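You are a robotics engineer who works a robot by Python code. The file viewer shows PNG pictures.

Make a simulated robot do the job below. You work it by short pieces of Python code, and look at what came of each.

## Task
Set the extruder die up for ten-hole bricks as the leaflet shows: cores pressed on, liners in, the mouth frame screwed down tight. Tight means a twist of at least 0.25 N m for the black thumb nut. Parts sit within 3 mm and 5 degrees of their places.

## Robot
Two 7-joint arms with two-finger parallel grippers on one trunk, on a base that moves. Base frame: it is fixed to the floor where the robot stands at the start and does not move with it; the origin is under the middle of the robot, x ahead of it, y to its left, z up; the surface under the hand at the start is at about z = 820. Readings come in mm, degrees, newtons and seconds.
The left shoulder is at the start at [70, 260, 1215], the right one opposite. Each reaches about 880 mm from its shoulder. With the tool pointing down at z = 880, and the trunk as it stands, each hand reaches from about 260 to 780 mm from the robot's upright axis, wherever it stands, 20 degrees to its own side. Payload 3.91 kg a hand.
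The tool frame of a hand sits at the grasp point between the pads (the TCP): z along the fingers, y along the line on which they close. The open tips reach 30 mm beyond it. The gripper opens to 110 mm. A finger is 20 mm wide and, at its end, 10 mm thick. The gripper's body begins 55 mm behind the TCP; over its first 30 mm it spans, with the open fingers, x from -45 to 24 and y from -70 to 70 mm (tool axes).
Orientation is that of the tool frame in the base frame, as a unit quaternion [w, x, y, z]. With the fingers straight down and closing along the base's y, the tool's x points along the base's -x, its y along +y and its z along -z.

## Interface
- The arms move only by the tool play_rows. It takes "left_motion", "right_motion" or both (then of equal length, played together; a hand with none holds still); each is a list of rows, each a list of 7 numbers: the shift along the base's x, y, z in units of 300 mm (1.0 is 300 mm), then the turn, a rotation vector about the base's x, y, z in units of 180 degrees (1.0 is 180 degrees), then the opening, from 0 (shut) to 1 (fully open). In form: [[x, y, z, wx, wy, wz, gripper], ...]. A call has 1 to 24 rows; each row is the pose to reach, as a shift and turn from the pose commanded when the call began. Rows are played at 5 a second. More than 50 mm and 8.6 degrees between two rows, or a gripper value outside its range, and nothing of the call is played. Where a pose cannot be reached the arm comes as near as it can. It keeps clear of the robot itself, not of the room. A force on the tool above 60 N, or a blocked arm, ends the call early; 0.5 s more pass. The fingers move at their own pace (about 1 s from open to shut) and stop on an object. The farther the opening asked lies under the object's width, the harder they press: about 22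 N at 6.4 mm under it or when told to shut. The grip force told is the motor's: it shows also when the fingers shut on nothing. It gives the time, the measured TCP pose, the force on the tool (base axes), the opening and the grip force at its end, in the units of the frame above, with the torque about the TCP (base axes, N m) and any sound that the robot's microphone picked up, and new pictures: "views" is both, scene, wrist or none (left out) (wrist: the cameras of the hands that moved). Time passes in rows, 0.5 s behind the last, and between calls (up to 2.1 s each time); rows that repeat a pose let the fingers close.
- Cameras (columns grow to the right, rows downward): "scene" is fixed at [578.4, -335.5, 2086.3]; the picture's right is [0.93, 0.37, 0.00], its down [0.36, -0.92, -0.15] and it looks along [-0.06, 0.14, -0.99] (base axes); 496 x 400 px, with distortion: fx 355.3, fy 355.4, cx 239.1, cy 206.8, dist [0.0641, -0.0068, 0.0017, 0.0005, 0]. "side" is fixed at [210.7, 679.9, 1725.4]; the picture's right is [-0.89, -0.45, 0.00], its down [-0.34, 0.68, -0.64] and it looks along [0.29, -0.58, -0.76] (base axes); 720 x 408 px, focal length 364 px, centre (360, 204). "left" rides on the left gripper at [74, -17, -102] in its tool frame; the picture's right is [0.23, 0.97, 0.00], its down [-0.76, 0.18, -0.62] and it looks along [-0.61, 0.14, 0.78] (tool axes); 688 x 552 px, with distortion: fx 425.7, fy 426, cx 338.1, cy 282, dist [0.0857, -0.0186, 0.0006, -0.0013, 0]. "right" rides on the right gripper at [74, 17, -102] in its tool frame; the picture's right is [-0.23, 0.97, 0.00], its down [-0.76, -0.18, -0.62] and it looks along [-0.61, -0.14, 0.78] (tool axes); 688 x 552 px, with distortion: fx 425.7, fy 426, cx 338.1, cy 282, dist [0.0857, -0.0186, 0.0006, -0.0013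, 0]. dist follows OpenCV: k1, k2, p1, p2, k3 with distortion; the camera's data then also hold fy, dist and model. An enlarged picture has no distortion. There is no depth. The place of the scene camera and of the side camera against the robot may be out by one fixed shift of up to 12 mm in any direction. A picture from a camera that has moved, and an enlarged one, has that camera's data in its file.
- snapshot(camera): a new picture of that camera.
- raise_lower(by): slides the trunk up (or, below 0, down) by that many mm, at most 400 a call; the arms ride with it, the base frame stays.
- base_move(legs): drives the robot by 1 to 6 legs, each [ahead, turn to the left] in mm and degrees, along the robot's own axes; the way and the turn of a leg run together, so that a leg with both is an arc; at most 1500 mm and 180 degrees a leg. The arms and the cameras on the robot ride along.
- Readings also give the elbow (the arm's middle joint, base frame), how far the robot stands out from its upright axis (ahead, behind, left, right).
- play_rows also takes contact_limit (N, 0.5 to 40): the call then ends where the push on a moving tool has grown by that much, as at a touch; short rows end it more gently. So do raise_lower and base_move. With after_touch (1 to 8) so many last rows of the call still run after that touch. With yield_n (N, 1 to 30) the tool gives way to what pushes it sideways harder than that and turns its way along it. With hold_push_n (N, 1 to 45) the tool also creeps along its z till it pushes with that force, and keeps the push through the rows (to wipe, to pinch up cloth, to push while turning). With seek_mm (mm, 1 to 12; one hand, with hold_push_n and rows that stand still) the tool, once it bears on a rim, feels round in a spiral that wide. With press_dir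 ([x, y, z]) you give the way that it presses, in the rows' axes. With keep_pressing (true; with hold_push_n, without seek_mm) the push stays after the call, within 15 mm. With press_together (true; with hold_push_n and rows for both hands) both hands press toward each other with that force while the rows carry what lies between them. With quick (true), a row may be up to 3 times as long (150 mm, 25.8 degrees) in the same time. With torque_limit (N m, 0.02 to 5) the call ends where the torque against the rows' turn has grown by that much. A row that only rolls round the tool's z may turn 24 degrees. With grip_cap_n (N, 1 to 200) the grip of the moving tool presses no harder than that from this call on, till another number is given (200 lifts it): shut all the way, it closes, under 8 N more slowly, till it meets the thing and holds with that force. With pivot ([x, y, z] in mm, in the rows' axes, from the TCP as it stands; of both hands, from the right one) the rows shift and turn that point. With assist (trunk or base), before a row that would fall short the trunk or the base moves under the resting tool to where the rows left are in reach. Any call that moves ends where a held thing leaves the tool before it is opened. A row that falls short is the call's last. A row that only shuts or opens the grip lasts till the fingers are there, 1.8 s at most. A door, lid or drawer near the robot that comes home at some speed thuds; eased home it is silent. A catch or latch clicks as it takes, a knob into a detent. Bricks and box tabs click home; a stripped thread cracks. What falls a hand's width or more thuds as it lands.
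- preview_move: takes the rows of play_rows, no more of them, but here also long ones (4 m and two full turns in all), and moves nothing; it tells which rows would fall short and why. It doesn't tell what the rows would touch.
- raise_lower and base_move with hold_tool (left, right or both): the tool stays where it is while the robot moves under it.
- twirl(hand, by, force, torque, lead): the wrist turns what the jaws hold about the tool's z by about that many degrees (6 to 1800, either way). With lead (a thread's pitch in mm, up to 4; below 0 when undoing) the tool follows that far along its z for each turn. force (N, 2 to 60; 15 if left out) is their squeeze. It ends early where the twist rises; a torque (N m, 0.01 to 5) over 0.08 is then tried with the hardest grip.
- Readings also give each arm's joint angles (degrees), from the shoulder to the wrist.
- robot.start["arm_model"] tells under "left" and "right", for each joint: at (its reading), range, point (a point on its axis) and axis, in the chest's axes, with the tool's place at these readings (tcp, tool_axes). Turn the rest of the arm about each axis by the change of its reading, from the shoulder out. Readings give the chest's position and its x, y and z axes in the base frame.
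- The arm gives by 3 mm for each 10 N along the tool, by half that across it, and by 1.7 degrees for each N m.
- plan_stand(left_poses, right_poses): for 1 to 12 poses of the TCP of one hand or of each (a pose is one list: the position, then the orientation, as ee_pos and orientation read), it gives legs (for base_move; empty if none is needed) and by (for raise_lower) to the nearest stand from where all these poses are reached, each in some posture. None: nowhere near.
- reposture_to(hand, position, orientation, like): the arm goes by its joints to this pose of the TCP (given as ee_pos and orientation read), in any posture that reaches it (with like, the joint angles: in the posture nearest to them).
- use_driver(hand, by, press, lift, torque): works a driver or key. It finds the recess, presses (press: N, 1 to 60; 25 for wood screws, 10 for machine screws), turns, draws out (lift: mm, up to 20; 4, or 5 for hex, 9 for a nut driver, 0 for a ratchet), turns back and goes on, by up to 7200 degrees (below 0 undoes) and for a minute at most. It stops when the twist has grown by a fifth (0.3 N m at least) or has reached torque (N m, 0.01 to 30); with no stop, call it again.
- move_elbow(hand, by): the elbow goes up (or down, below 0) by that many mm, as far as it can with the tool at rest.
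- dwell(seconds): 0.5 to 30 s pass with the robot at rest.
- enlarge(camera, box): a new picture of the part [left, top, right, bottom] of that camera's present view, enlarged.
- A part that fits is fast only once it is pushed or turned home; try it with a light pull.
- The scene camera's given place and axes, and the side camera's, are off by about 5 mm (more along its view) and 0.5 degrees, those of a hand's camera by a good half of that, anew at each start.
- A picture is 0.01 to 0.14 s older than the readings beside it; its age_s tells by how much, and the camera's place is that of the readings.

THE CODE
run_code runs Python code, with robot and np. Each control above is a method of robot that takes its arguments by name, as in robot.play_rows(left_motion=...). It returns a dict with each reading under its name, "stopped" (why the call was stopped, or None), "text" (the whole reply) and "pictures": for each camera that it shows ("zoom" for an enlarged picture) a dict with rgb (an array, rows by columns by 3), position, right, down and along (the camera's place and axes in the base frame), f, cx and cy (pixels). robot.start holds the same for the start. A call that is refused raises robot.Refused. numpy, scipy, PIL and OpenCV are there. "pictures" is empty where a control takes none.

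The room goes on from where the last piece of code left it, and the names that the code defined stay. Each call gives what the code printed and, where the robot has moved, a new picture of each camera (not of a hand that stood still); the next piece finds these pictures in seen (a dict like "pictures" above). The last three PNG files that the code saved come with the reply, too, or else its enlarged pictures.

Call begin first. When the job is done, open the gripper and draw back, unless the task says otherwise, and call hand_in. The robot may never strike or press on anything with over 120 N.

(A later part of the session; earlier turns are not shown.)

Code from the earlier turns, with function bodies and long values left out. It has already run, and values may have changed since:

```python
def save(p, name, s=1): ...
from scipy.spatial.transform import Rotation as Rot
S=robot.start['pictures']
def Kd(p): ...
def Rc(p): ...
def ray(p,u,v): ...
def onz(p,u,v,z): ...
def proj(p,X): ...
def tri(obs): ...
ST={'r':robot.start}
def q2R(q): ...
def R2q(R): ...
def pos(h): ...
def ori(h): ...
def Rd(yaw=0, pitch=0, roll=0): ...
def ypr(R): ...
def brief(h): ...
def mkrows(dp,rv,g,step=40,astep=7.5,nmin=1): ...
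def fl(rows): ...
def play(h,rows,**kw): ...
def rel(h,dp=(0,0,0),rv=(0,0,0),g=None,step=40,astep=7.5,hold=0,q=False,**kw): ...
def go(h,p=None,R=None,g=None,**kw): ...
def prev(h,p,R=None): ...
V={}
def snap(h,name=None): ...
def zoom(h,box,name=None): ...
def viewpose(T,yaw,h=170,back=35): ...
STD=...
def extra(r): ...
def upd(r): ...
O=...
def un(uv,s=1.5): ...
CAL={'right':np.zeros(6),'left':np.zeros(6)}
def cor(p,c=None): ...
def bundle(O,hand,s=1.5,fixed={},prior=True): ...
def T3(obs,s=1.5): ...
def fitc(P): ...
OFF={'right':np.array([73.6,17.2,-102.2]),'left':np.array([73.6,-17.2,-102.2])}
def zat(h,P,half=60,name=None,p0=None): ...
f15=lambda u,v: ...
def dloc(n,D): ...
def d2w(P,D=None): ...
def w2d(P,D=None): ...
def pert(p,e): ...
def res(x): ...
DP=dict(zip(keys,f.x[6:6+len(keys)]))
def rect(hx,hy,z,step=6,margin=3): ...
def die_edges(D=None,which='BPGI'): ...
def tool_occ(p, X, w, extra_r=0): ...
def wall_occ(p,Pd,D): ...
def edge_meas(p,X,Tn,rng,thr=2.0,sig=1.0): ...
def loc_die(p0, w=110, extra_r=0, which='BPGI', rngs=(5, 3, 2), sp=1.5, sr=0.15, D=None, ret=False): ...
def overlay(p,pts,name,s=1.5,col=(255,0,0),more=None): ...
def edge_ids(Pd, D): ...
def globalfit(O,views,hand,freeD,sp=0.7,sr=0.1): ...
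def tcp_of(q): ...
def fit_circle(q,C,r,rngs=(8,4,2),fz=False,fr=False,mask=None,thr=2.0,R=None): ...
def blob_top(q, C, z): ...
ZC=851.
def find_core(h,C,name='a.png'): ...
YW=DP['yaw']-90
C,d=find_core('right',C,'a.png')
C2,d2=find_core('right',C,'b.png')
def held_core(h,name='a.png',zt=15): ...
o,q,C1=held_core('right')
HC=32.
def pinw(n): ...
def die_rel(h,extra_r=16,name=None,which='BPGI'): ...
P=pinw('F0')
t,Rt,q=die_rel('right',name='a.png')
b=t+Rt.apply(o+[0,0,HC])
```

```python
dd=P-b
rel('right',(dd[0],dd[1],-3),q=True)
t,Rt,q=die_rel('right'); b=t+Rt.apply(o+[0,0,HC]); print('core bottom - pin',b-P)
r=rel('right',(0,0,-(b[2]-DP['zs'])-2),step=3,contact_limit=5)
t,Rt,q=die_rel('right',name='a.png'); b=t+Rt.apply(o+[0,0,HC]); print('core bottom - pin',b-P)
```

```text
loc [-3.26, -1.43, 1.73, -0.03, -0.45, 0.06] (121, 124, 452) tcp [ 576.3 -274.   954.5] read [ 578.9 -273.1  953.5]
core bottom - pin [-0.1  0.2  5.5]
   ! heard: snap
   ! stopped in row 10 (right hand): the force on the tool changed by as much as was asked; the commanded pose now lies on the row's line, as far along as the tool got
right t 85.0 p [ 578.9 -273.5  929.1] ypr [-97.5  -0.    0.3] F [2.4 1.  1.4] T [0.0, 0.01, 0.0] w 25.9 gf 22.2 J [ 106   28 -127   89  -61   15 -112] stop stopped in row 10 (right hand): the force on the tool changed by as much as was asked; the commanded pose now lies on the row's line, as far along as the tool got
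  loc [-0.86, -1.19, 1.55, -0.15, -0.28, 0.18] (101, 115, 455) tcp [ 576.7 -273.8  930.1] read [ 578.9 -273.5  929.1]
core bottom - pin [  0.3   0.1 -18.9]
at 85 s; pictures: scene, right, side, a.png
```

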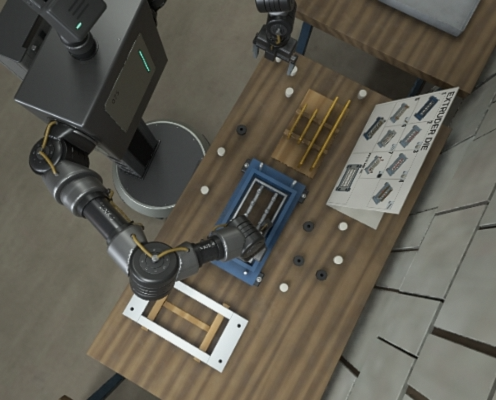

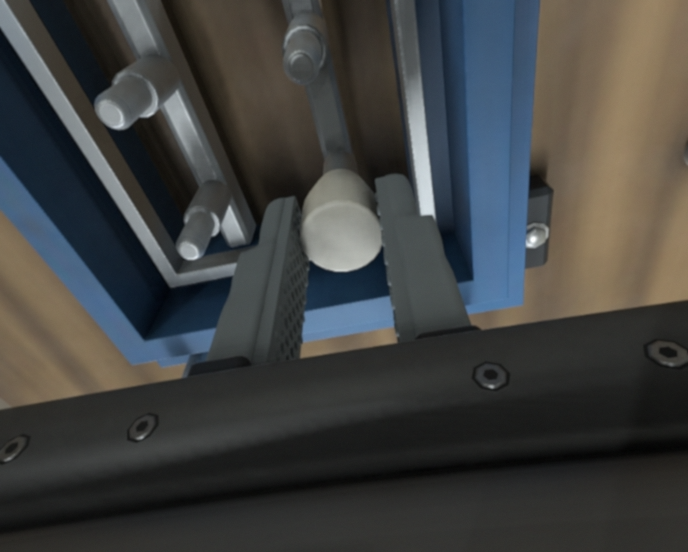

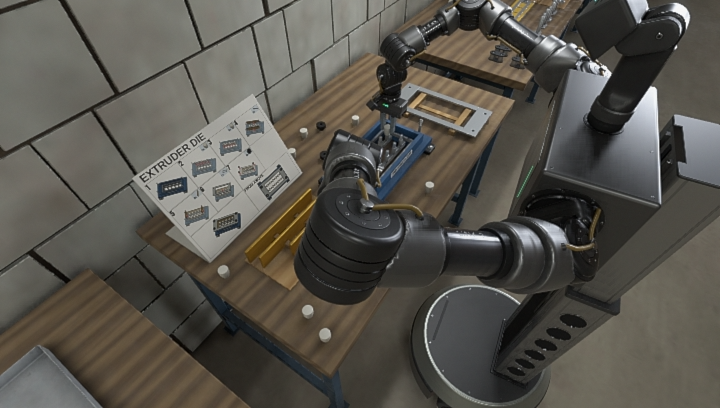

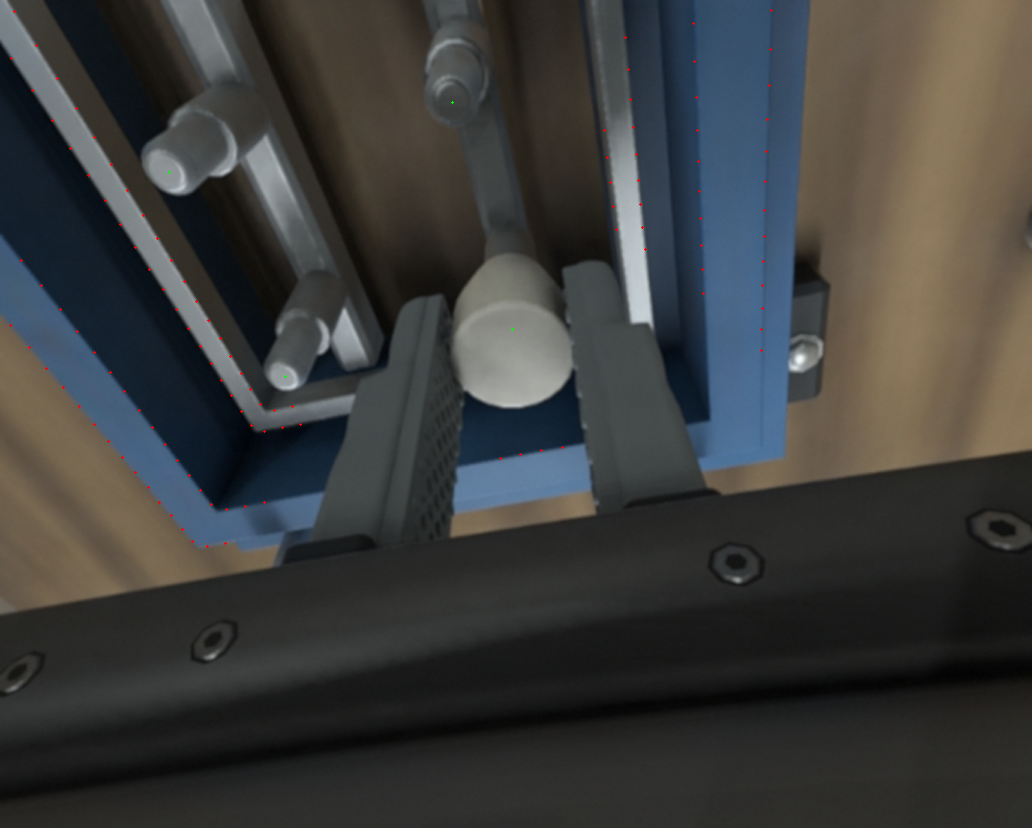

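```python
def state(h,lab=''):
    t,Rt,q=die_rel(h); o2,_,_=held_core(h,None); print(lab,'core top z',(t+Rt.apply(o2))[2],'F',ST['r'][h+'_contact_force']); 
r=rel('right',(0,0,-4),step=1,hold=3); state('right','pressed')
r=rel('right',(0,0,4),step=1,hold=3); state('right','neutral')
r=rel('right',(0,0,1.5),step=0.5,hold=3); state('right','pull')
```

```text
! left_mean force: [-0.26, 0.03, 0.04]
   ! right_mean force: [3.55, -1.42, 6.93]
right t 86.4 p [ 578.8 -273.5  929.1] ypr [-97.6  -0.    0.3] F [ 2.7 -2.3  7.7] T [-0.03, 0.04, 0.01] w 25.9 gf 22.4 J [ 106   27 -127   89  -61   15 -112] stop None
  loc [-1.33, -0.61, 1.51, -0.28, -0.4, 0.27] (106, 115, 455) tcp [ 576.4 -273.4  930.2] read [ 578.8 -273.5  929.1]
held [0.49, 0.73, 14.45] (42, 46)
pressed core top z 915.748105881441 F [2.7, -2.3, 7.7]
   ! left_mean force: [0.16, 0.13, 0.12]
   ! right_mean force: [2.79, 0.28, -0.9]
right t 87.9 p [ 578.9 -273.5  929.1] ypr [-97.6  -0.    0.3] F [ 3.3  0.7 -1.8] T [0.01, -0.04, 0.0] w 25.9 gf 22.1 J [ 106   28 -127   89  -61   15 -112] stop None
  loc [-1.35, -0.5, 1.56, -0.3, -0.39, 0.28] (107, 116, 455) tcp [ 576.5 -273.5  930.3] read [ 578.9 -273.5  929.1]
held [0.57, 0.65, 14.57] (41, 46)
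neutral core top z 915.6963376108249 F [3.3, 0.7, -1.8]
   ! left_mean force: [0.24, 0.08, 0.02]
   ! right_mean force: [2.71, 1.4, -3.89]
right t 89.2 p [ 578.9 -273.5  929.1] ypr [-97.6  -0.    0.3] F [ 1.4  0.9 -3.3] T [0.01, -0.06, -0.01] w 25.9 gf 21.5 J [ 106   28 -127   89  -61   15 -112] stop None
  loc [-0.66, -1.43, 1.54, -0.07, -0.22, 0.14] (100, 116, 455) tcp [ 576.7 -274.   930. ] read [ 578.9 -273.5  929.1]
held [0.63, 0.64, 14.49] (41, 46)
pull core top z 915.5444957313813 F [1.4, 0.9, -3.3]
at 89 s; pictures: scene, side, 139_zoom.png, 143_zoom.png, 147_zoom.png
```

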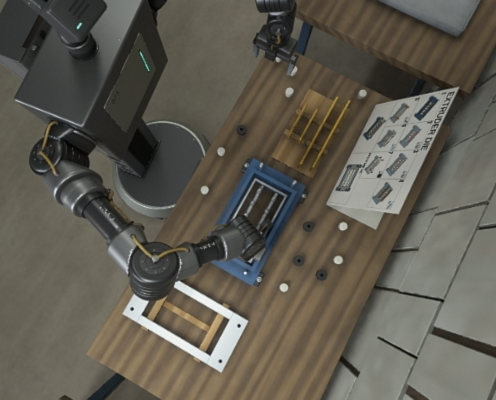

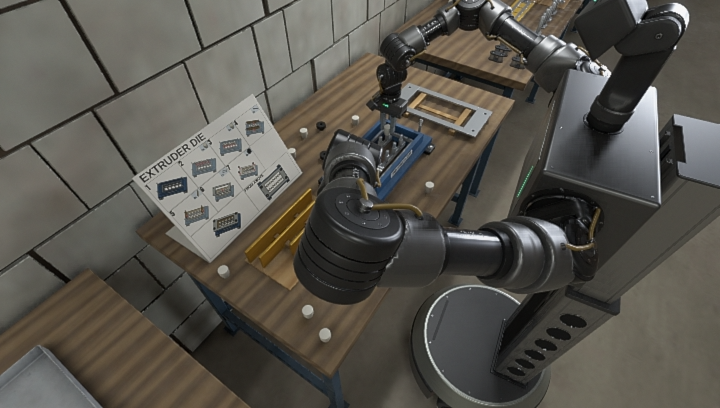

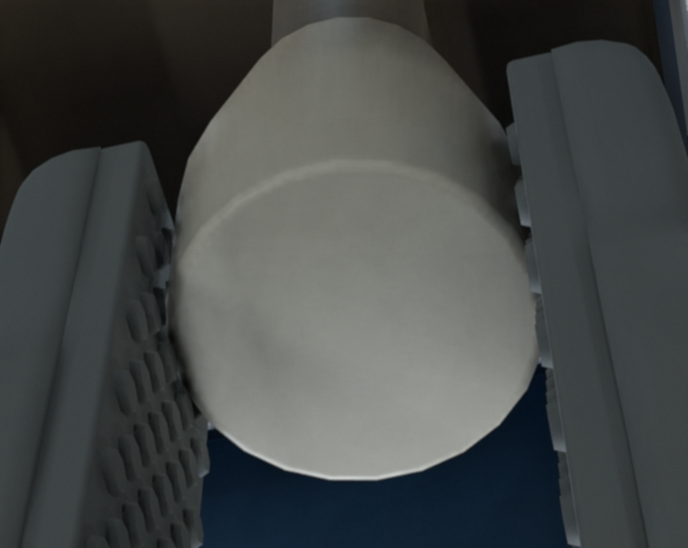

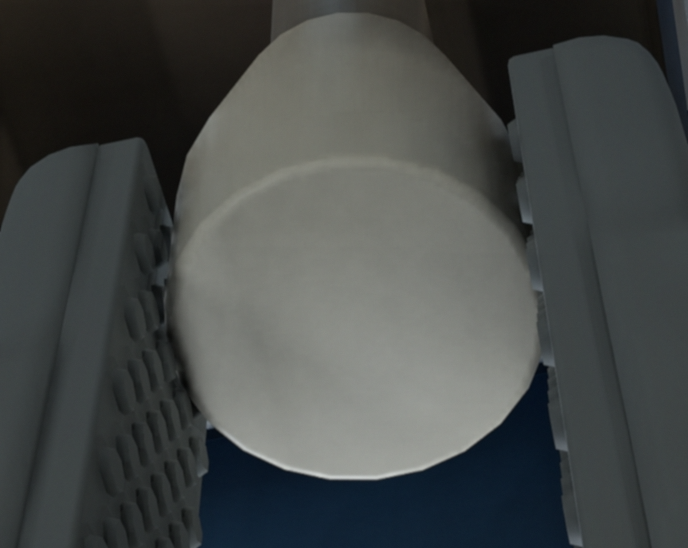

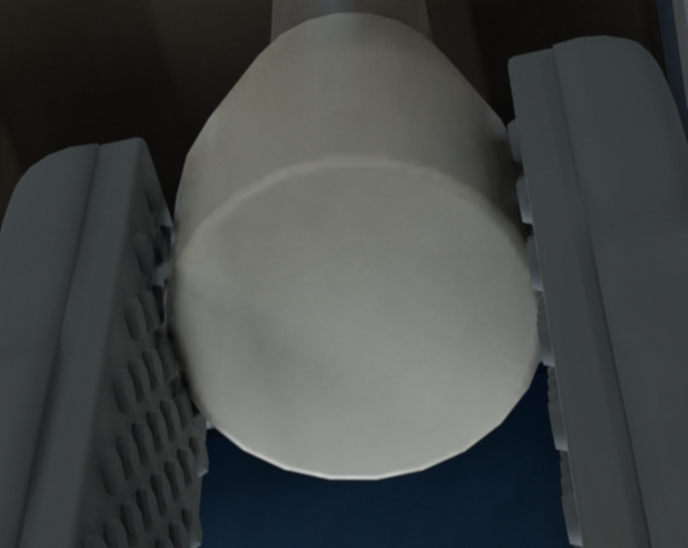

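```python
r=rel('right',(0,0,-8.5),step=1.5,hold=3); state('right','pressed')
r=rel('right',(0,0,6.5),step=2,q=True)
rel('right',g=0.35,hold=1,q=True)
rel('right',(0,0,70),step=20)
def pick_core(h,C,yaw=None,zsafe=1000,name='a.png'):
    yaw=YW if yaw is None else yaw
    C=np.array([C[0],C[1],ZC]); f=np.array([np.cos(np.radians(yaw)),np.sin(np.radians(yaw)),0])
    r=go(h,[C[0]-8*f[0],C[1]-8*f[1],zsafe],Rd(yaw),g=0.45,q=True)
    assert 'out of reach' not in r['text'] and not r['stopped']
    r=go(h,[C[0]-8*f[0],C[1]-8*f[1],915],Rd(yaw),q=True,step=30)
    assert 'out of reach' not in r['text'] and not r['stopped']
    C1,d=find_core(h,C,None); assert np.linalg.norm(C1-C)<16
    r=rel(h,(d[0],d[1],d[2]+40),q=True,step=20)
    C1,d=find_core(h,C1,None); assert np.hypot(d[0],d[1])<5
    r=rel(h,(d[0]*.8,d[1]*.8,d[2]+15),step=13,contact_limit=8,q=True); assert not r['stopped']
    rel(h,g=0.0,hold=2,q=True)
    assert 24<ST['r'][h+'_width']<28
    rel(h,(0,0,30),step=15)
    o,_,_=held_core(h,name); return o
o=pick_core('right',[366.1,-138.6])
```

```text
! left_mean force: [0.28, -0.23, -0.09]
   ! right_mean force: [3.15, -2.27, 13.22]
right t 91.1 p [ 578.8 -273.5  929.1] ypr [-97.5  -0.    0.6] F [ 2.2 -2.5 13.3] T [-0.06, 0.04, 0.0] w 25.9 gf 22.1 J [ 106   27 -127   89  -61   14 -112] stop None
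  loc [-1.33, -0.64, -0.73, -0.07, -0.26, 0.1] (95, 109, 444) tcp [ 576.8 -273.6  929.8] read [ 578.8 -273.5  929.1]
held [0.3, 0.39, 14.29] (41, 46)
pressed core top z 915.5400680564865 F [2.2, -2.5, 13.3]
   ! left_mean force: [-0.02, 0.08, 0.1]
   ! right_mean force: [1.04, -0.31, 0.12]
right t 94.5 p [ 577.4 -274.5  999.6] ypr [-97.7   0.2   0.2] F [-0.1  0.2  0.7] T [-0.03, -0.03, 0.02] w 38.6 gf 0.0 J [ 114   28 -125   90  -67   20 -112] stop None
core [ 365.8 -137.1  851. ] [ 365.8 -137.2  851. ] 13.33 (59, 60) rel [ -1.   -7.2 -62.4]
core [ 365.3 -136.1  851. ] [ 365.3 -136.   851. ] 13.37 (58, 60) rel [  0.6   0.4 -40.2]
   ! left_mean force: [-0.11, 0.13, 0.09]
   ! right_mean force: [-0.06, -0.23, 0.49]
right t 101.7 p [ 364.1 -137.7  896.3] ypr [-97.4   0.   -0.3] F [-0.7  0.6  0.1] T [-0.02, 0.0, 0.0] w 26.1 gf 22.3 J [ 100   15 -118  131  -64   -8  -61] stop None
held [1.25, 0.29, 14.33] (44, 46)
at 102 s; pictures: scene, right, side, a.png
```

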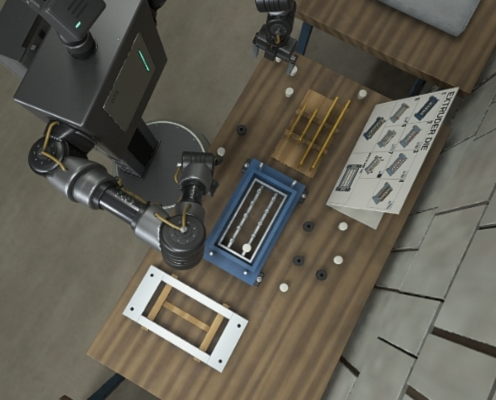

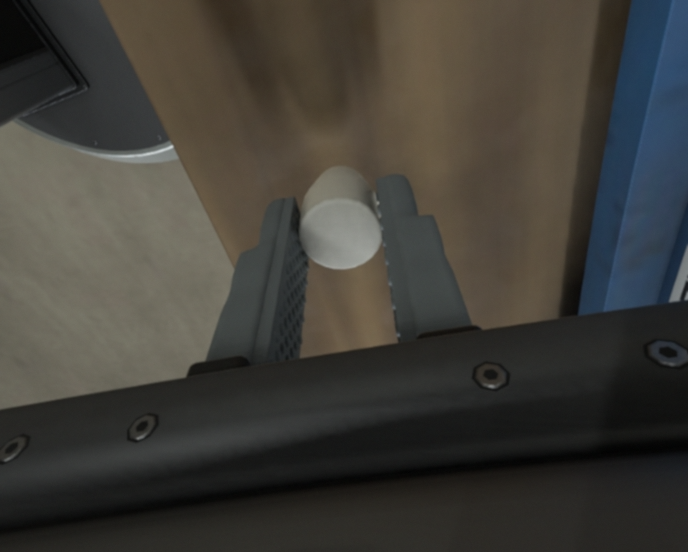

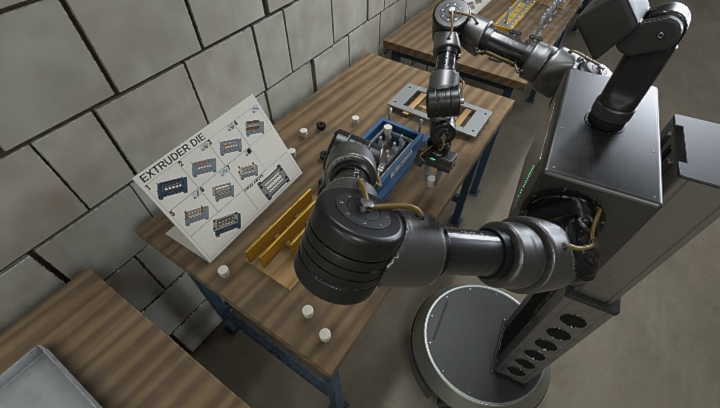

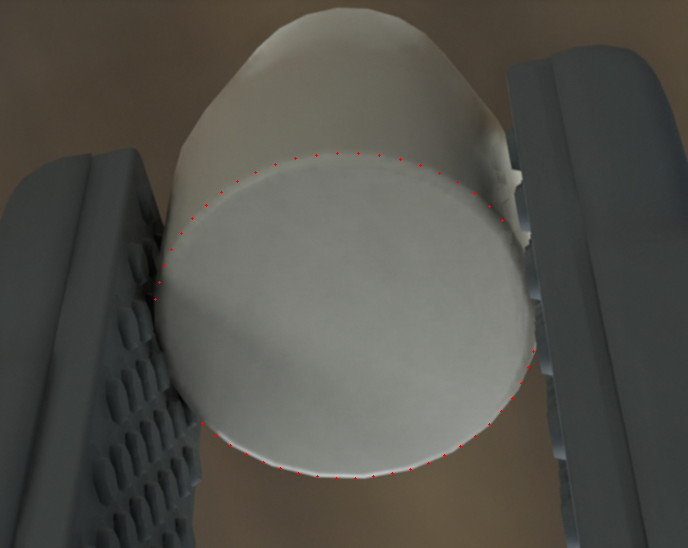

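```python
HC=34.; ZT=915.6
STD=STD+('left_mean','right_mean')
def ok(r): 
    assert 'out of reach' not in r['text'] and not r['stopped'], r['text']
def mf(r,h): return np.array(r.get(h+'_mean force',r[h+'_contact_force']))
def place_core(h,n,o,yaw=None,zsafe=1000,name='b.png'):
    yaw=YW if yaw is None else yaw
    P=pinw(n); R=Rd(yaw); off=R.apply(o)
    if pos(h)[2]<zsafe-5: ok(rel(h,(0,0,zsafe-pos(h)[2]),q=True))
    ok(go(h,[P[0]-off[0],P[1]-off[1],zsafe],R,q=True))
    ok(go(h,[P[0]-off[0],P[1]-off[1],P[2]+9+HC+o[2]],R,step=20,q=True))
    for i in range(4):
        t,Rt,q=die_rel(h); b=t+Rt.apply(o+[0,0,HC]); dd=P-b; print('  bottom-pin',-dd)
        assert q['inl'][0]>50 and np.hypot(*dd[:2])<8
        if np.hypot(*dd[:2])<0.6 and i>0: break
        ok(rel(h,(dd[0],dd[1],dd[2]+4),q=True))
    r=rel(h,(0,0,-(b[2]-DP['zs'])-3),step=3,contact_limit=6,q=True)
    snapd='snap' in r['text']
    t,Rt,q=die_rel(h); top=(t+Rt.apply(o))[2]; print('  top z',round(top,1),'snap',snapd)
    if top>ZT+4: 
        print('NOT ON'); overlay(q,d2w(q['Pd']),name); return False
    r=rel(h,(0,0,-6),step=1.5,hold=3,q=True); snapd|='snap' in r['text']; fp=mf(r,h)
    r=rel(h,(0,0,fp[2]*0.48+1.5),step=2,hold=3,q=True); fl_=mf(r,h)
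    t,Rt,q=die_rel(h); o2,_,_=held_core(h,None); top=(t+Rt.apply(o2))[2]
    print(n,'snap',snapd,'press',fp,'pull',fl_,'top z',round(top,1),'xy err',(t+Rt.apply(o2)-P)[:2])
    if not snapd or abs(top-ZT)>1.5: print('CHECK'); return False
    rel(h,(0,0,-1.5),q=True); rel(h,g=0.35,hold=1,q=True); ok(rel(h,(0,0,zsafe-pos(h)[2]),step=25,q=True))
    save(snap(h),name); return True
print(place_core('right','F1',o))
```

```text
loc [-0.8, -1.15, -0.89, -0.11, -0.06, 0.06] (134, 136, 400) tcp [ 582.  -229.1  959.7] read [ 582.7 -229.3  960.6]
  bottom-pin [-1.2 -1.5  8.7]
  loc [0.35, -0.35, 0.51, -0.03, -0.11, 0.04] (123, 127, 393) tcp [ 582.5 -228.1  955.5] read [ 584.  -226.7  955.9]
  bottom-pin [-0.7 -0.5  4.5]
  loc [-0.39, -0.28, 0.59, 0.02, -0.05, 0.08] (126, 127, 393) tcp [ 583.7 -227.2  954.9] read [ 585.  -226.   955.6]
  bottom-pin [0.5 0.5 3.9]
  loc [-0.27, -0.22, 0.49, 0.03, -0.05, 0.08] (124, 127, 393) tcp [ 583.7 -227.2  954.9] read [ 584.7 -226.   955.6]
  bottom-pin [0.5 0.5 3.9]
   ! stopped in row 6 (right hand): the force on the tool changed by as much as was asked; the commanded pose now lies on the row's line, as far along as the tool got
right t 109.3 p [ 582.6 -227.6  946.6] ypr [-97.5  -0.7   0.2] F [0.2 2.1 0.5] T [0.11, -0.04, -0.02] w 26.1 gf 22.0 J [ 107   23 -124   88  -63   17 -108] stop stopped in row 6 (right hand): the force on the tool changed by as much as was asked; the commanded pose now lies on the row's line, as far along as the tool got
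  loc [-0.3, -0.69, -1.61, -0.02, -0.1, 0.16] (113, 126, 396) tcp [ 582.4 -228.2  946.1] read [ 582.6 -227.6  946.6]
  top z 931.8 snap False
NOT ON
False
at 109 s; pictures: scene, right, side, b.png
```

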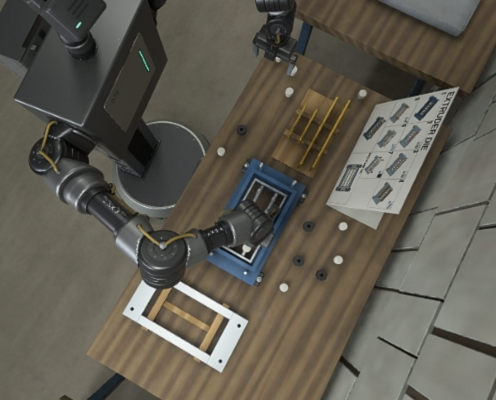

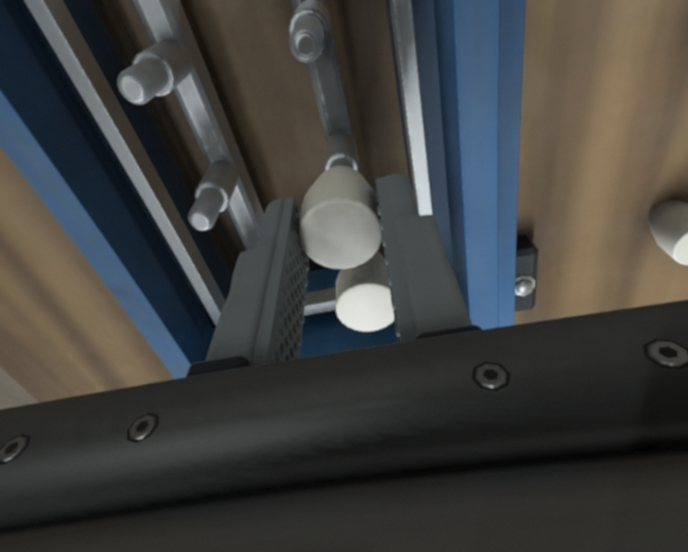

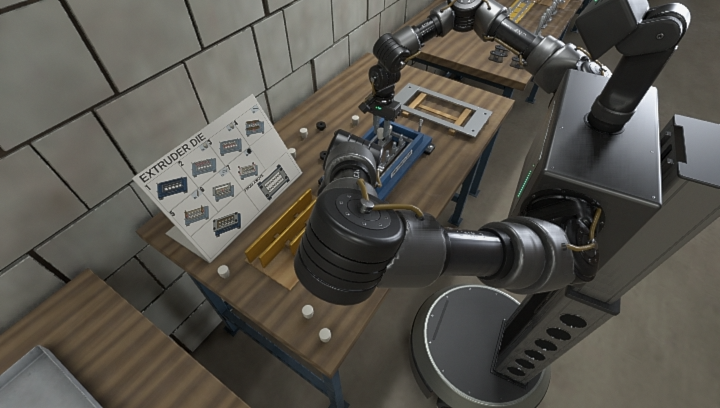

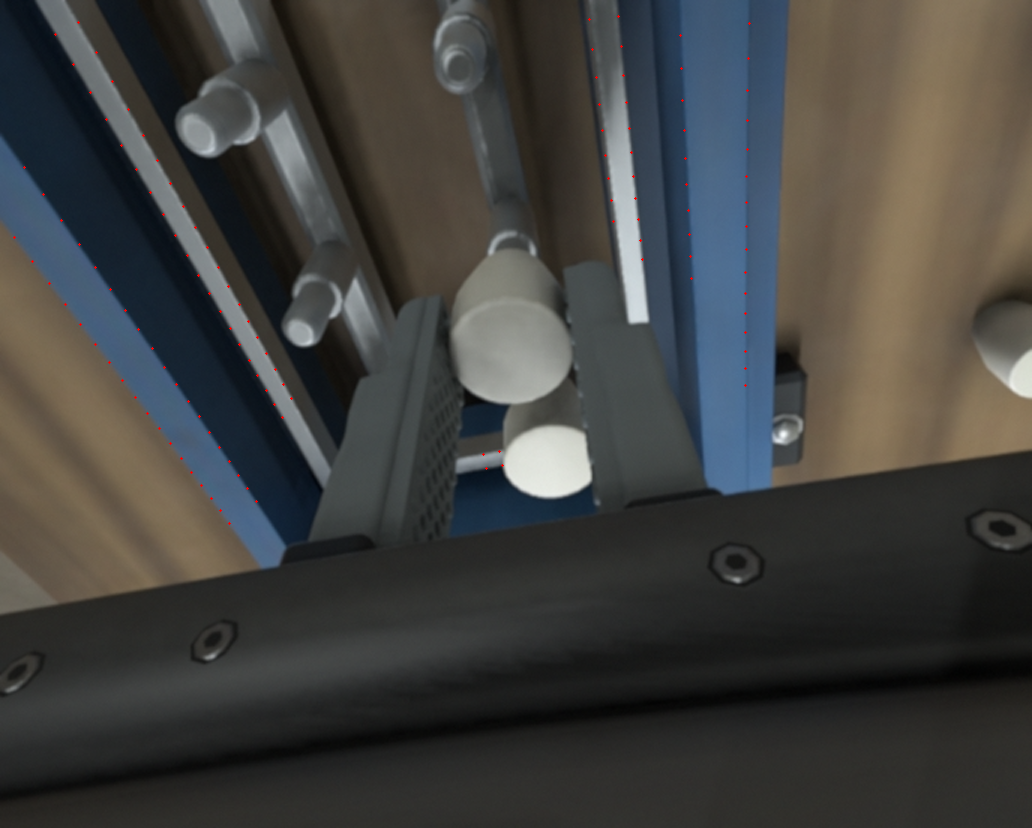

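```python
r=rel('right',(0.2,0.8,0),hold=3); print(mf(r,'right'))
r=rel('right',(0,0,-19),step=2,contact_limit=10)
state('right')
```

```text
right t 110.2 p [ 582.6 -227.5  946.7] ypr [-97.5  -0.7   0.3] F [2.9 1.3 1. ] T [0.1, -0.12, -0.03] w 26.1 gf 22.0 J [ 107   23 -124   88  -63   16 -108] stop None
[1.5 1.6 0.4]
   ! heard: snap
right t 112.4 p [ 583.8 -227.4  929.1] ypr [-97.9  -0.3   0.2] F [4.  1.8 4.4] T [0.01, -0.05, 0.03] w 26.1 gf 21.9 J [ 105   22 -124   87  -62   15 -108] stop None
  loc [-1.44, -0.64, 1.81, -0.18, -0.65, 0.18] (116, 122, 396) tcp [ 582.5 -226.9  930. ] read [ 583.8 -227.4  929.1]
held [1.16, 0.14, 14.45] (43, 46)
 core top z 915.5261318993461 F [4.0, 1.8, 4.4]
at 112 s; pictures: scene, right, side, 187_zoom.png
```

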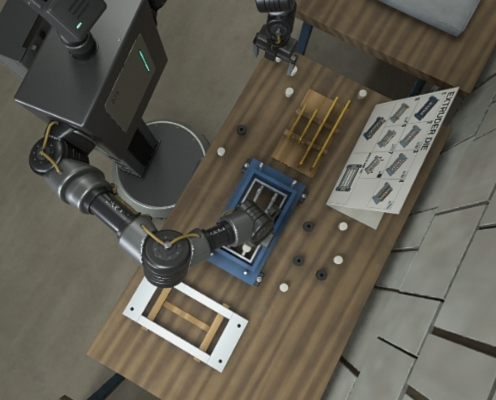

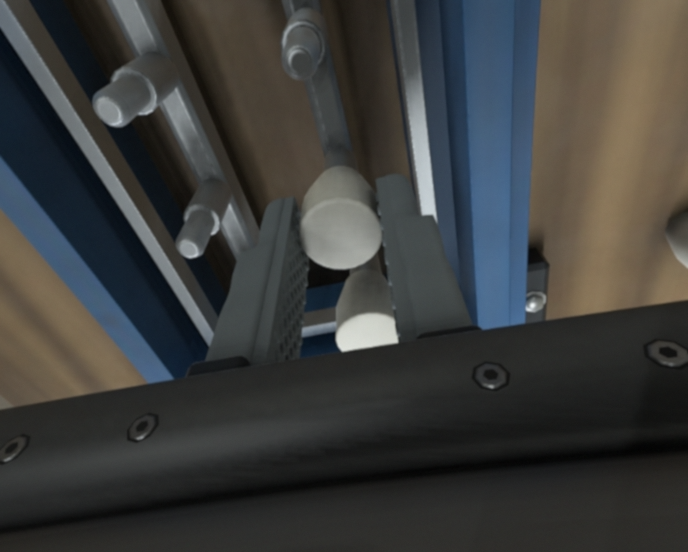

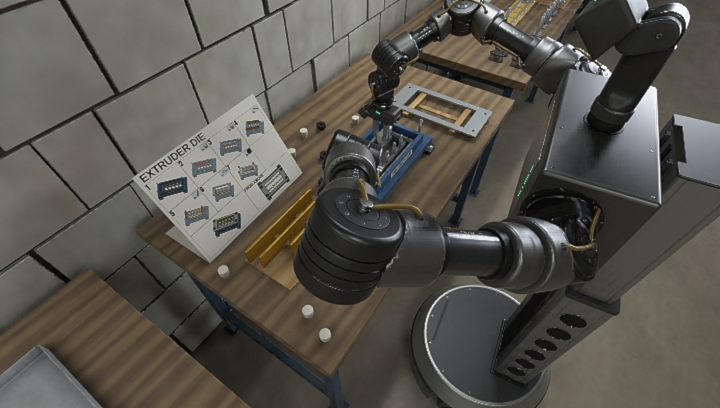

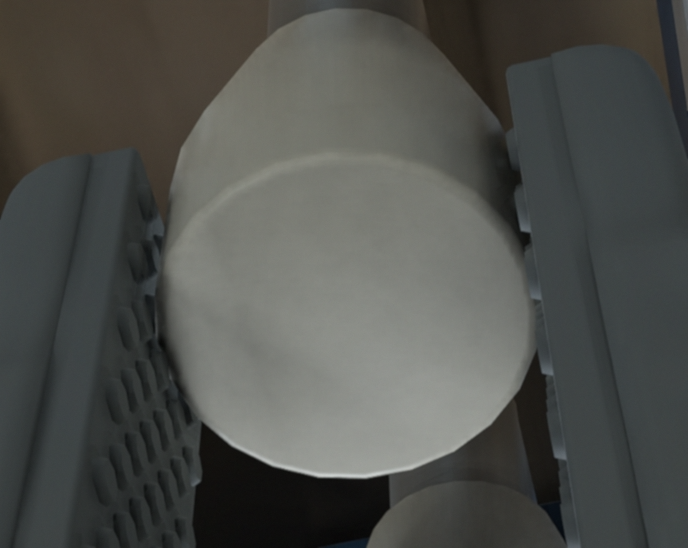

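```python
def finish_core(h,n,snapd,zsafe=1000,name='b.png'):
    P=pinw(n)
    r=rel(h,(0,0,-5),step=1.5,hold=3,q=True); snapd|='snap' in r['text']; fp=mf(r,h)
    r=rel(h,(0,0,fp[2]*0.48+1.5),step=2,hold=3,q=True); fl_=mf(r,h)
    t,Rt,q=die_rel(h); o2,_,_=held_core(h,None); top=(t+Rt.apply(o2))[2]
    print(n,'snap',snapd,'press',fp,'pull',fl_,'top z',round(top,1),'xy err',(t+Rt.apply(o2)-P)[:2])
    if not snapd or abs(top-ZT)>1.8: print('CHECK'); return False
    rel(h,(0,0,-1.5),q=True); rel(h,g=0.35,hold=1,q=True); ok(rel(h,(0,0,zsafe-pos(h)[2]),step=25,q=True))
    if name: save(snap(h),name)
    return True
def place_core(h,n,o,yaw=None,zsafe=1000,name='b.png'):
    yaw=YW if yaw is None else yaw
    P=pinw(n); R=Rd(yaw); off=R.apply(o)
    if pos(h)[2]<zsafe-5: ok(rel(h,(0,0,zsafe-pos(h)[2]),q=True))
    ok(go(h,[P[0]-off[0],P[1]-off[1],zsafe],R,q=True))
    ok(go(h,[P[0]-off[0],P[1]-off[1],P[2]+16+HC+o[2]],R,step=20,q=True))
    for zz in (9,3,None):
        t,Rt,q=die_rel(h); b=t+Rt.apply(o+[0,0,HC]); dd=P-b; print('  bottom-pin',-dd)
        assert q['inl'][0]>50 and np.hypot(*dd[:2])<8
        if zz: ok(rel(h,(dd[0],dd[1],dd[2]+zz),q=True))
    assert np.hypot(*dd[:2])<1.6
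    ok(rel(h,(dd[0]*.6,dd[1]*.6,-2),q=True))
    r=rel(h,(0,0,-(b[2]-2-DP['zs'])-2),step=2,contact_limit=10,q=True)
    snapd='snap' in r['text']
    t,Rt,q=die_rel(h); top=(t+Rt.apply(o))[2]; print('  top z',round(top,1),'snap',snapd)
    if top>ZT+4: 
        print('NOT ON'); overlay(q,d2w(q['Pd']),name); return False
    return finish_core(h,n,snapd,zsafe,name)
assert finish_core('right','F1',True,name=None)
prev('right',[368,20,870],Rd(YW))
o=pick_core('right',[368,14])
```

```text
loc [-0.53, -1.01, 0.24, -0.07, -0.15, 0.21] (96, 115, 390) tcp [ 583.1 -227.7  929.6] read [ 584.  -227.5  929. ]
held [1.64, 0.35, 14.29] (43, 46)
F1 snap True press [ 2.9  1.1 16.7] pull [ 2.9  3.7 -4. ] top z 915.3 xy err [0.2 0.1]
every row is in reach
core [366.3  16.1 851. ] [366.4  16.7 851. ] 13.34 (57, 60) rel [ -2.3  -7.9 -63.3]
core [367.1  16.  851. ] [367.   16.4 851. ] 13.43 (58, 60) rel [ -1.1   1.1 -42.3]
right t 126.3 p [365.4  13.4 894.4] ypr [-97.4  -0.2   0.2] F [ 0.2 -0.6 -1.1] T [-0.03, 0.0, 0.03] w 26.0 gf 22.3 J [  98   -7 -113  112  -64   -1  -55] stop None
held [1.06, 0.21, 14.14] (38, 46)
at 126 s; pictures: scene, right, side, a.png
```

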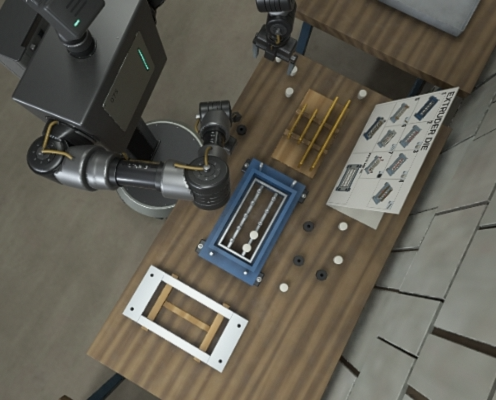

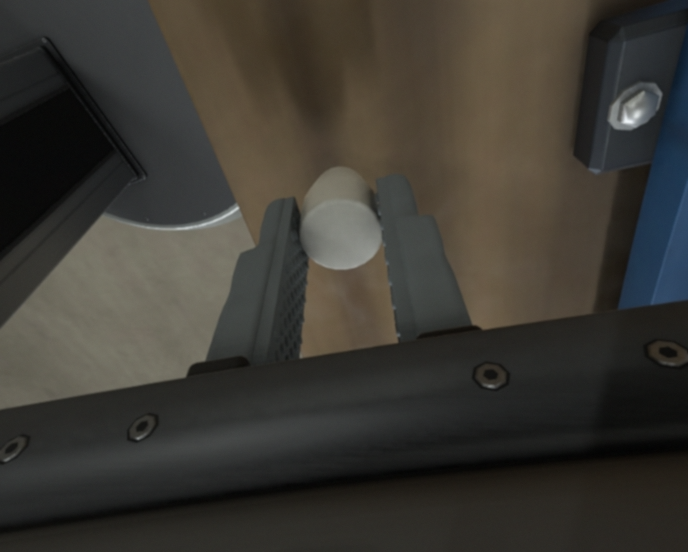

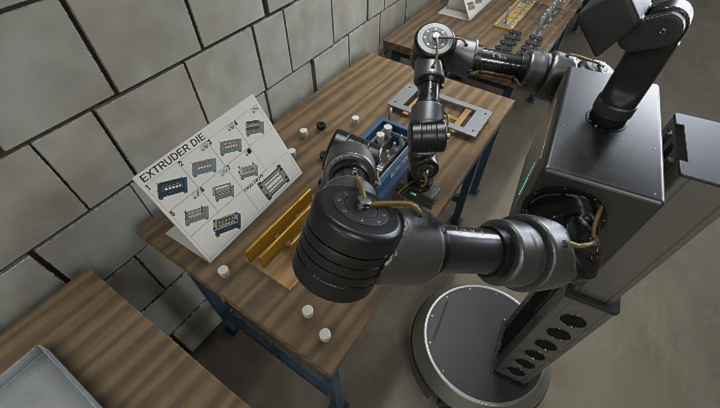

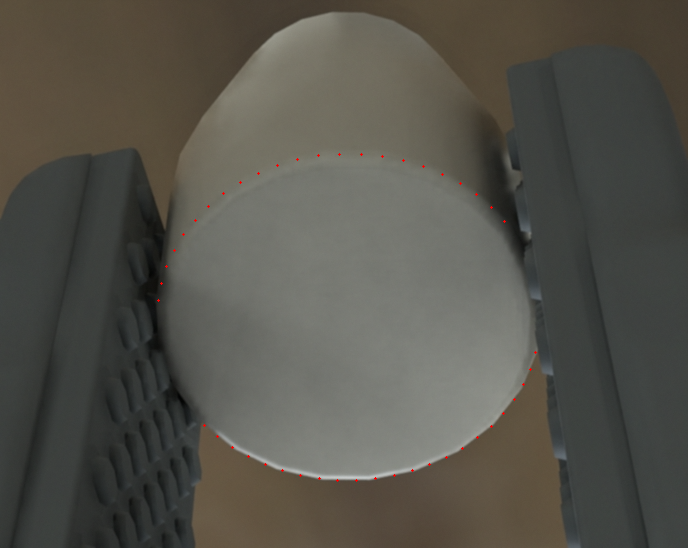

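```python
PLACED={'F0','F1'}
for k in ['z3','z4','z2']:
    n='F0' if k=='z4' else 'N0'; q=cor(V[k]); P=pinw(n); C0=onz(q,*un(O[k][n]),P[2])
    print(fit_circle(q,C0,3.0,rngs=(1.5,1,0.8),fr=True)[:3])
_de=die_edges
def circ(C,r,n):
    a=np.arange(n)*2*np.pi/n; return np.array(C)+r*np.c_[np.cos(a),np.sin(a),0*a], np.c_[-np.sin(a),np.cos(a),0*a]
def die_edges(D=None,which='BPGI'):
    D=D or DP; P,T_=_de(D,which) if any(k in which for k in 'BPGI') else (np.zeros((0,3)),np.zeros((0,3))); P=[P];T_=[T_]
    if 'c' in which:
        for a in 'NF':
            for i in range(5):
                n=a+str(i); C=dloc(n,D)
                if n in PLACED: p,t=circ([C[0],C[1],ZT],13.37,30)
                else: p,t=circ(C,3.1,12)
                P.append(p);T_.append(t)
    return np.vstack(P),np.vstack(T_)
_wo=wall_occ
def wall_occ(p,Pd,D):
    occ=_wo(p,Pd,D); o=w2d(p['position'],D)
    for n in PLACED:
        C=dloc(n,D)
        for z in (ZT-1,ZT-8,ZT-15,ZT-24):
            t=(z-o[2])/(Pd[:,2]-o[2]); Q=o+(Pd-o)*t[:,None]
            occ|=(Pd[:,2]<z-0.5)&(np.hypot(Q[:,0]-C[0],Q[:,1]-C[1])<15)
    return occ
def die_rel(h,extra_r=16,name=None,which='BPGIc'):
    p=snap(h); q,e=loc_die(p,w=ST['r'][h+'_width'],extra_r=extra_r,which=which,sp=1.0,sr=0.12)
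    if name: overlay(q,d2w(q['Pd']),name,1.5)
    Rt=Rot.from_rotvec(np.radians(e[3:]))*p['tR']; t=np.array(q['position'])-Rt.apply(OFF[h]+CAL[h][:3])
    print('  loc',np.round(e,2).tolist(),q['inl'],'tcp',t,'read',pos(h))
    return t,Rt,q
ok(rel('right',(0,0,1000-pos('right')[2]),q=True))
P=pinw('F2'); ok(go('right',[P[0],P[1],1000],Rd(YW),q=True)); ok(go('right',[P[0],P[1],968],Rd(YW),q=True))
die_rel('right',which='BPGI'); die_rel('right',name='a.png'); die_rel('right',which='c');
```

```text
(array([ 521. , -267. ,  902.7]), np.float64(3.4549478479729245), (41, 60))
(array([ 577.1, -274.7,  902.7]), np.float64(3.3683567033415738), (47, 60))
(array([ 521.7, -267.1,  902.7]), np.float64(3.715899190019545), (44, 60))
  loc [0.13, -0.02, 0.09, -0.04, -0.03, 0.05] (125, 125, 324) tcp [ 588.9 -180.6  965.3] read [ 589.9 -179.1  965.4]
  loc [0.13, -0.13, 0.01, -0.1, -0.0, 0.12] (144, 150, 391) tcp [ 589.  -180.8  965.4] read [ 589.9 -179.1  965.4]
  loc [-0.23, -1.23, -0.89, 0.01, -0.0, 0.01] (23, 26, 67) tcp [ 588.5 -181.7  964.3] read [ 589.9 -179.1  965.4]
at 130 s; pictures: scene, right, side, a.png
```

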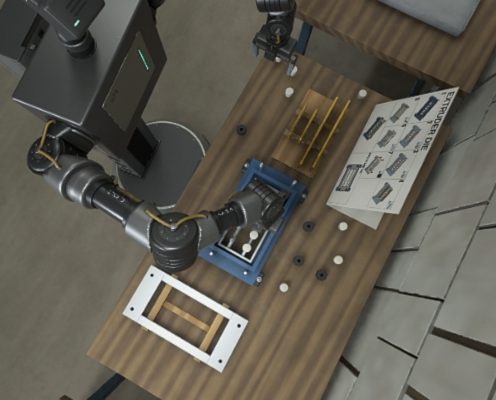

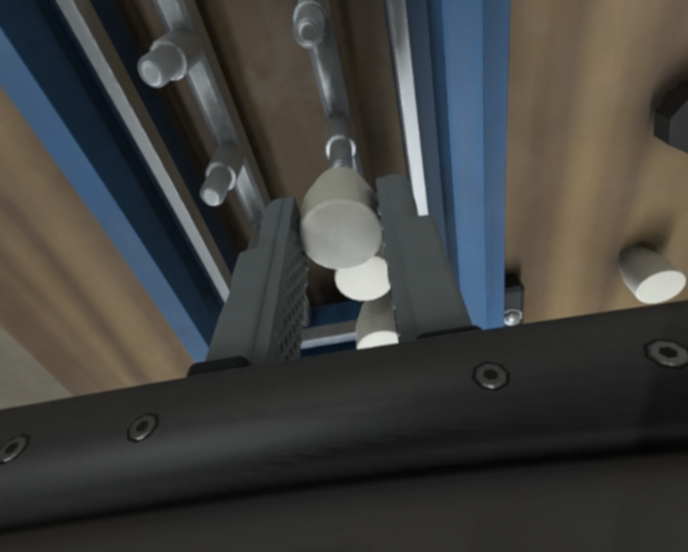

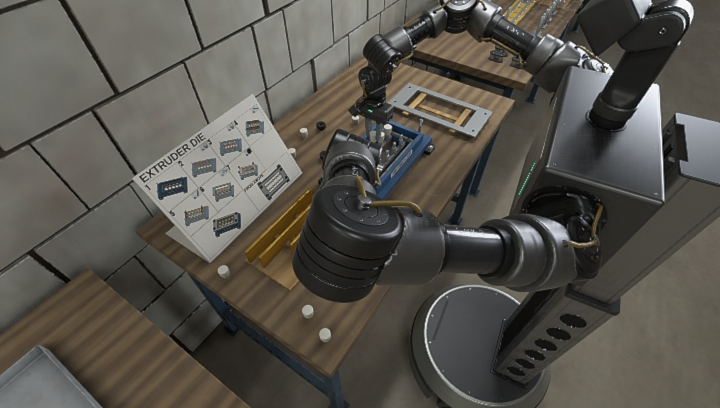

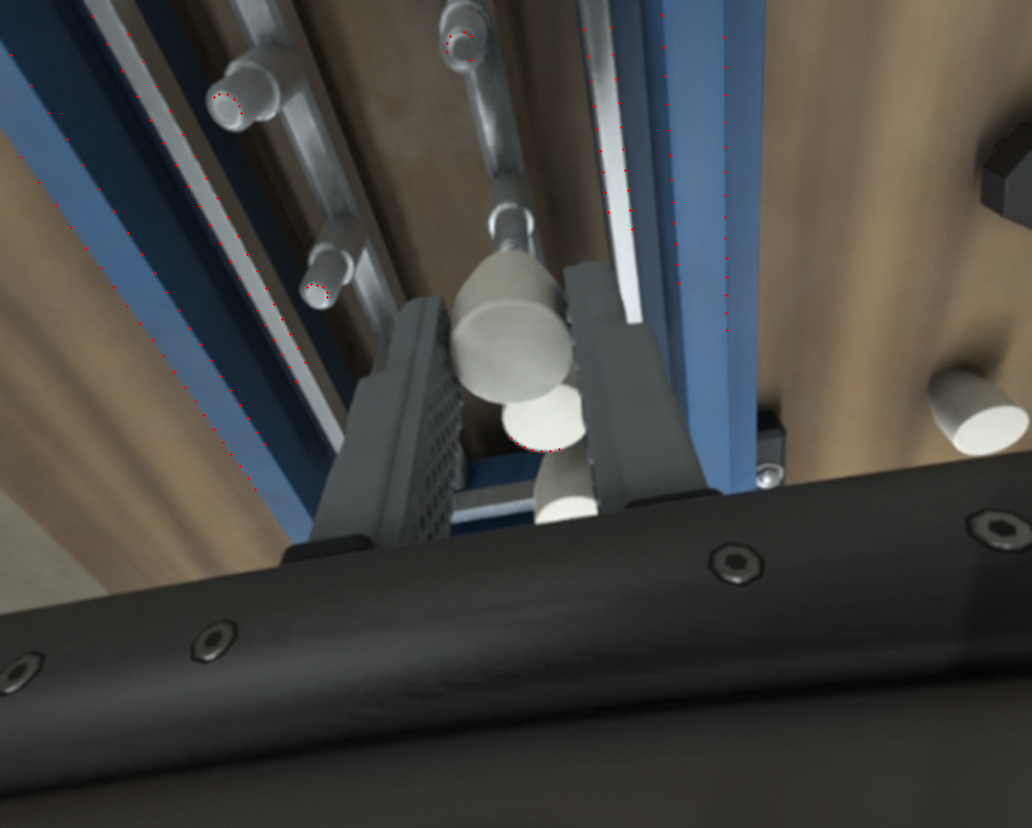

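```python
def die_edges(D=None,which='BPGI'):
    D=D or DP; P,T_=_de(D,which) if any(k in which for k in 'BPGI') else (np.zeros((0,3)),np.zeros((0,3))); P=[P];T_=[T_]
    if 'c' in which:
        for a in 'NF':
            for i in range(5):
                n=a+str(i); C=dloc(n,D)
                if n in PLACED: p,t=circ([C[0],C[1],ZT],13.37,30)
                else: p,t=circ(C,3.4,12)
                P.append(p);T_.append(t)
    return np.vstack(P),np.vstack(T_)
res_=place_core('right','F2',o,zsafe=985); print(res_)
if res_: PLACED.add('F2')
```

```text
loc [-0.4, -0.39, 0.25, -0.06, -0.05, 0.1] (144, 161, 391) tcp [ 587.6 -178.5  966.1] read [ 588.  -178.1  965.6]
  bottom-pin [-1.8  1.2 15.3]
  loc [-0.32, -0.21, 0.06, -0.05, -0.04, 0.05] (139, 159, 391) tcp [ 588.8 -179.4  960.3] read [ 590.2 -177.6  960.4]
  bottom-pin [-0.6  0.3  9.5]
  loc [-0.03, -0.28, 0.45, -0.04, -0.02, 0.03] (132, 160, 394) tcp [ 589.8 -180.3  952.9] read [ 590.6 -179.7  953.2]
  bottom-pin [ 0.4 -0.5  2.1]
   ! heard: snap
  loc [0.14, 0.22, -0.14, -0.02, -0.01, 0.21] (116, 140, 381) tcp [ 590.2 -178.8  929.4] read [ 590.6 -178.4  929.4]
  top z 915.3 snap True
  loc [0.03, 0.24, -0.04, -0.03, -0.05, 0.22] (116, 139, 381) tcp [ 590.  -178.7  929.5] read [ 590.6 -178.4  929.4]
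held [1.09, 0.16, 14.5] (44, 46)
F2 snap True press [-1.8  0.9 10.6] pull [-2.3  2.3 -0. ] top z 915.0 xy err [0.5 1. ]
True
at 143 s; pictures: scene, right, side, b.png
```

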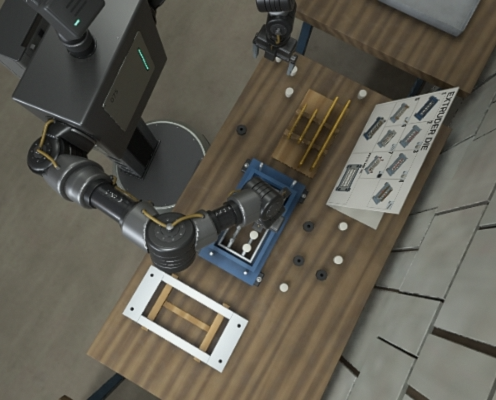

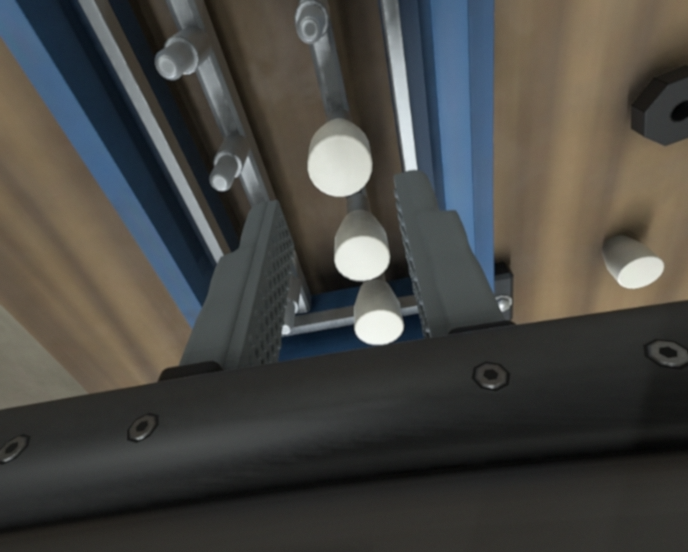

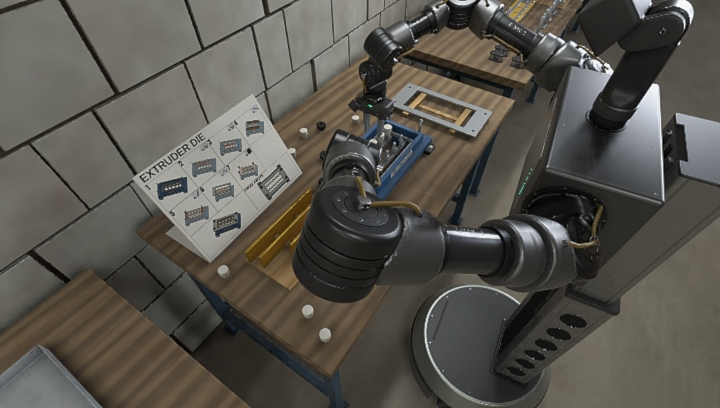

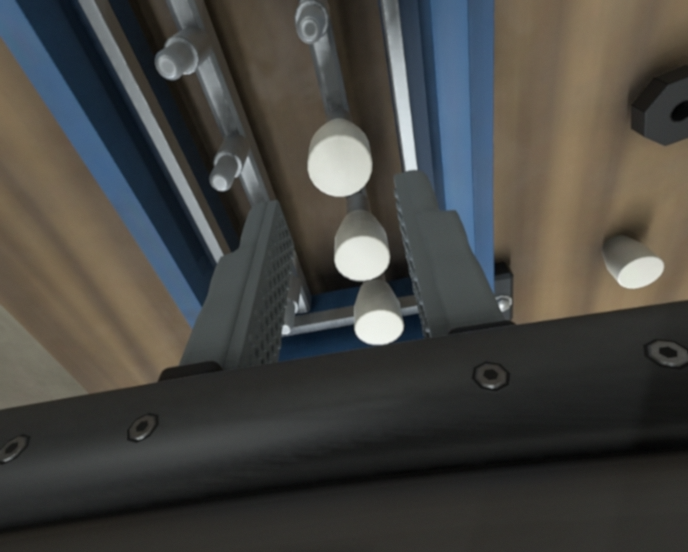

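```python
ok(rel('right',(0,0,70),q=True)); go('right',[430,-300,1060],Rd(-150))
zs=zoom('side',[400,40,720,408]); save(zs,'a.png',1.5)
zc=zoom('scene',[0,0,280,240]); save(zc,'b.png',2)
save(snap('right'),'c.png')
for uv in [(275,41),(88,354)]: print(onz(S['scene'],*uv,819))
```

```text
right t 145.6 p [ 426.3 -301.3 1061.2] ypr [-150.3   -0.1    0.1] F [-0.7 -0.6  0.9] T [0.02, -0.03, -0.01] w 38.3 gf 0.1 J [ 128   44 -121  128  -71   18  -40] stop None
[395.6 498.  819. ]
[ 221.1 -797.   819. ]
at 146 s; pictures: scene, right, side, a.png, b.png, c.png
```

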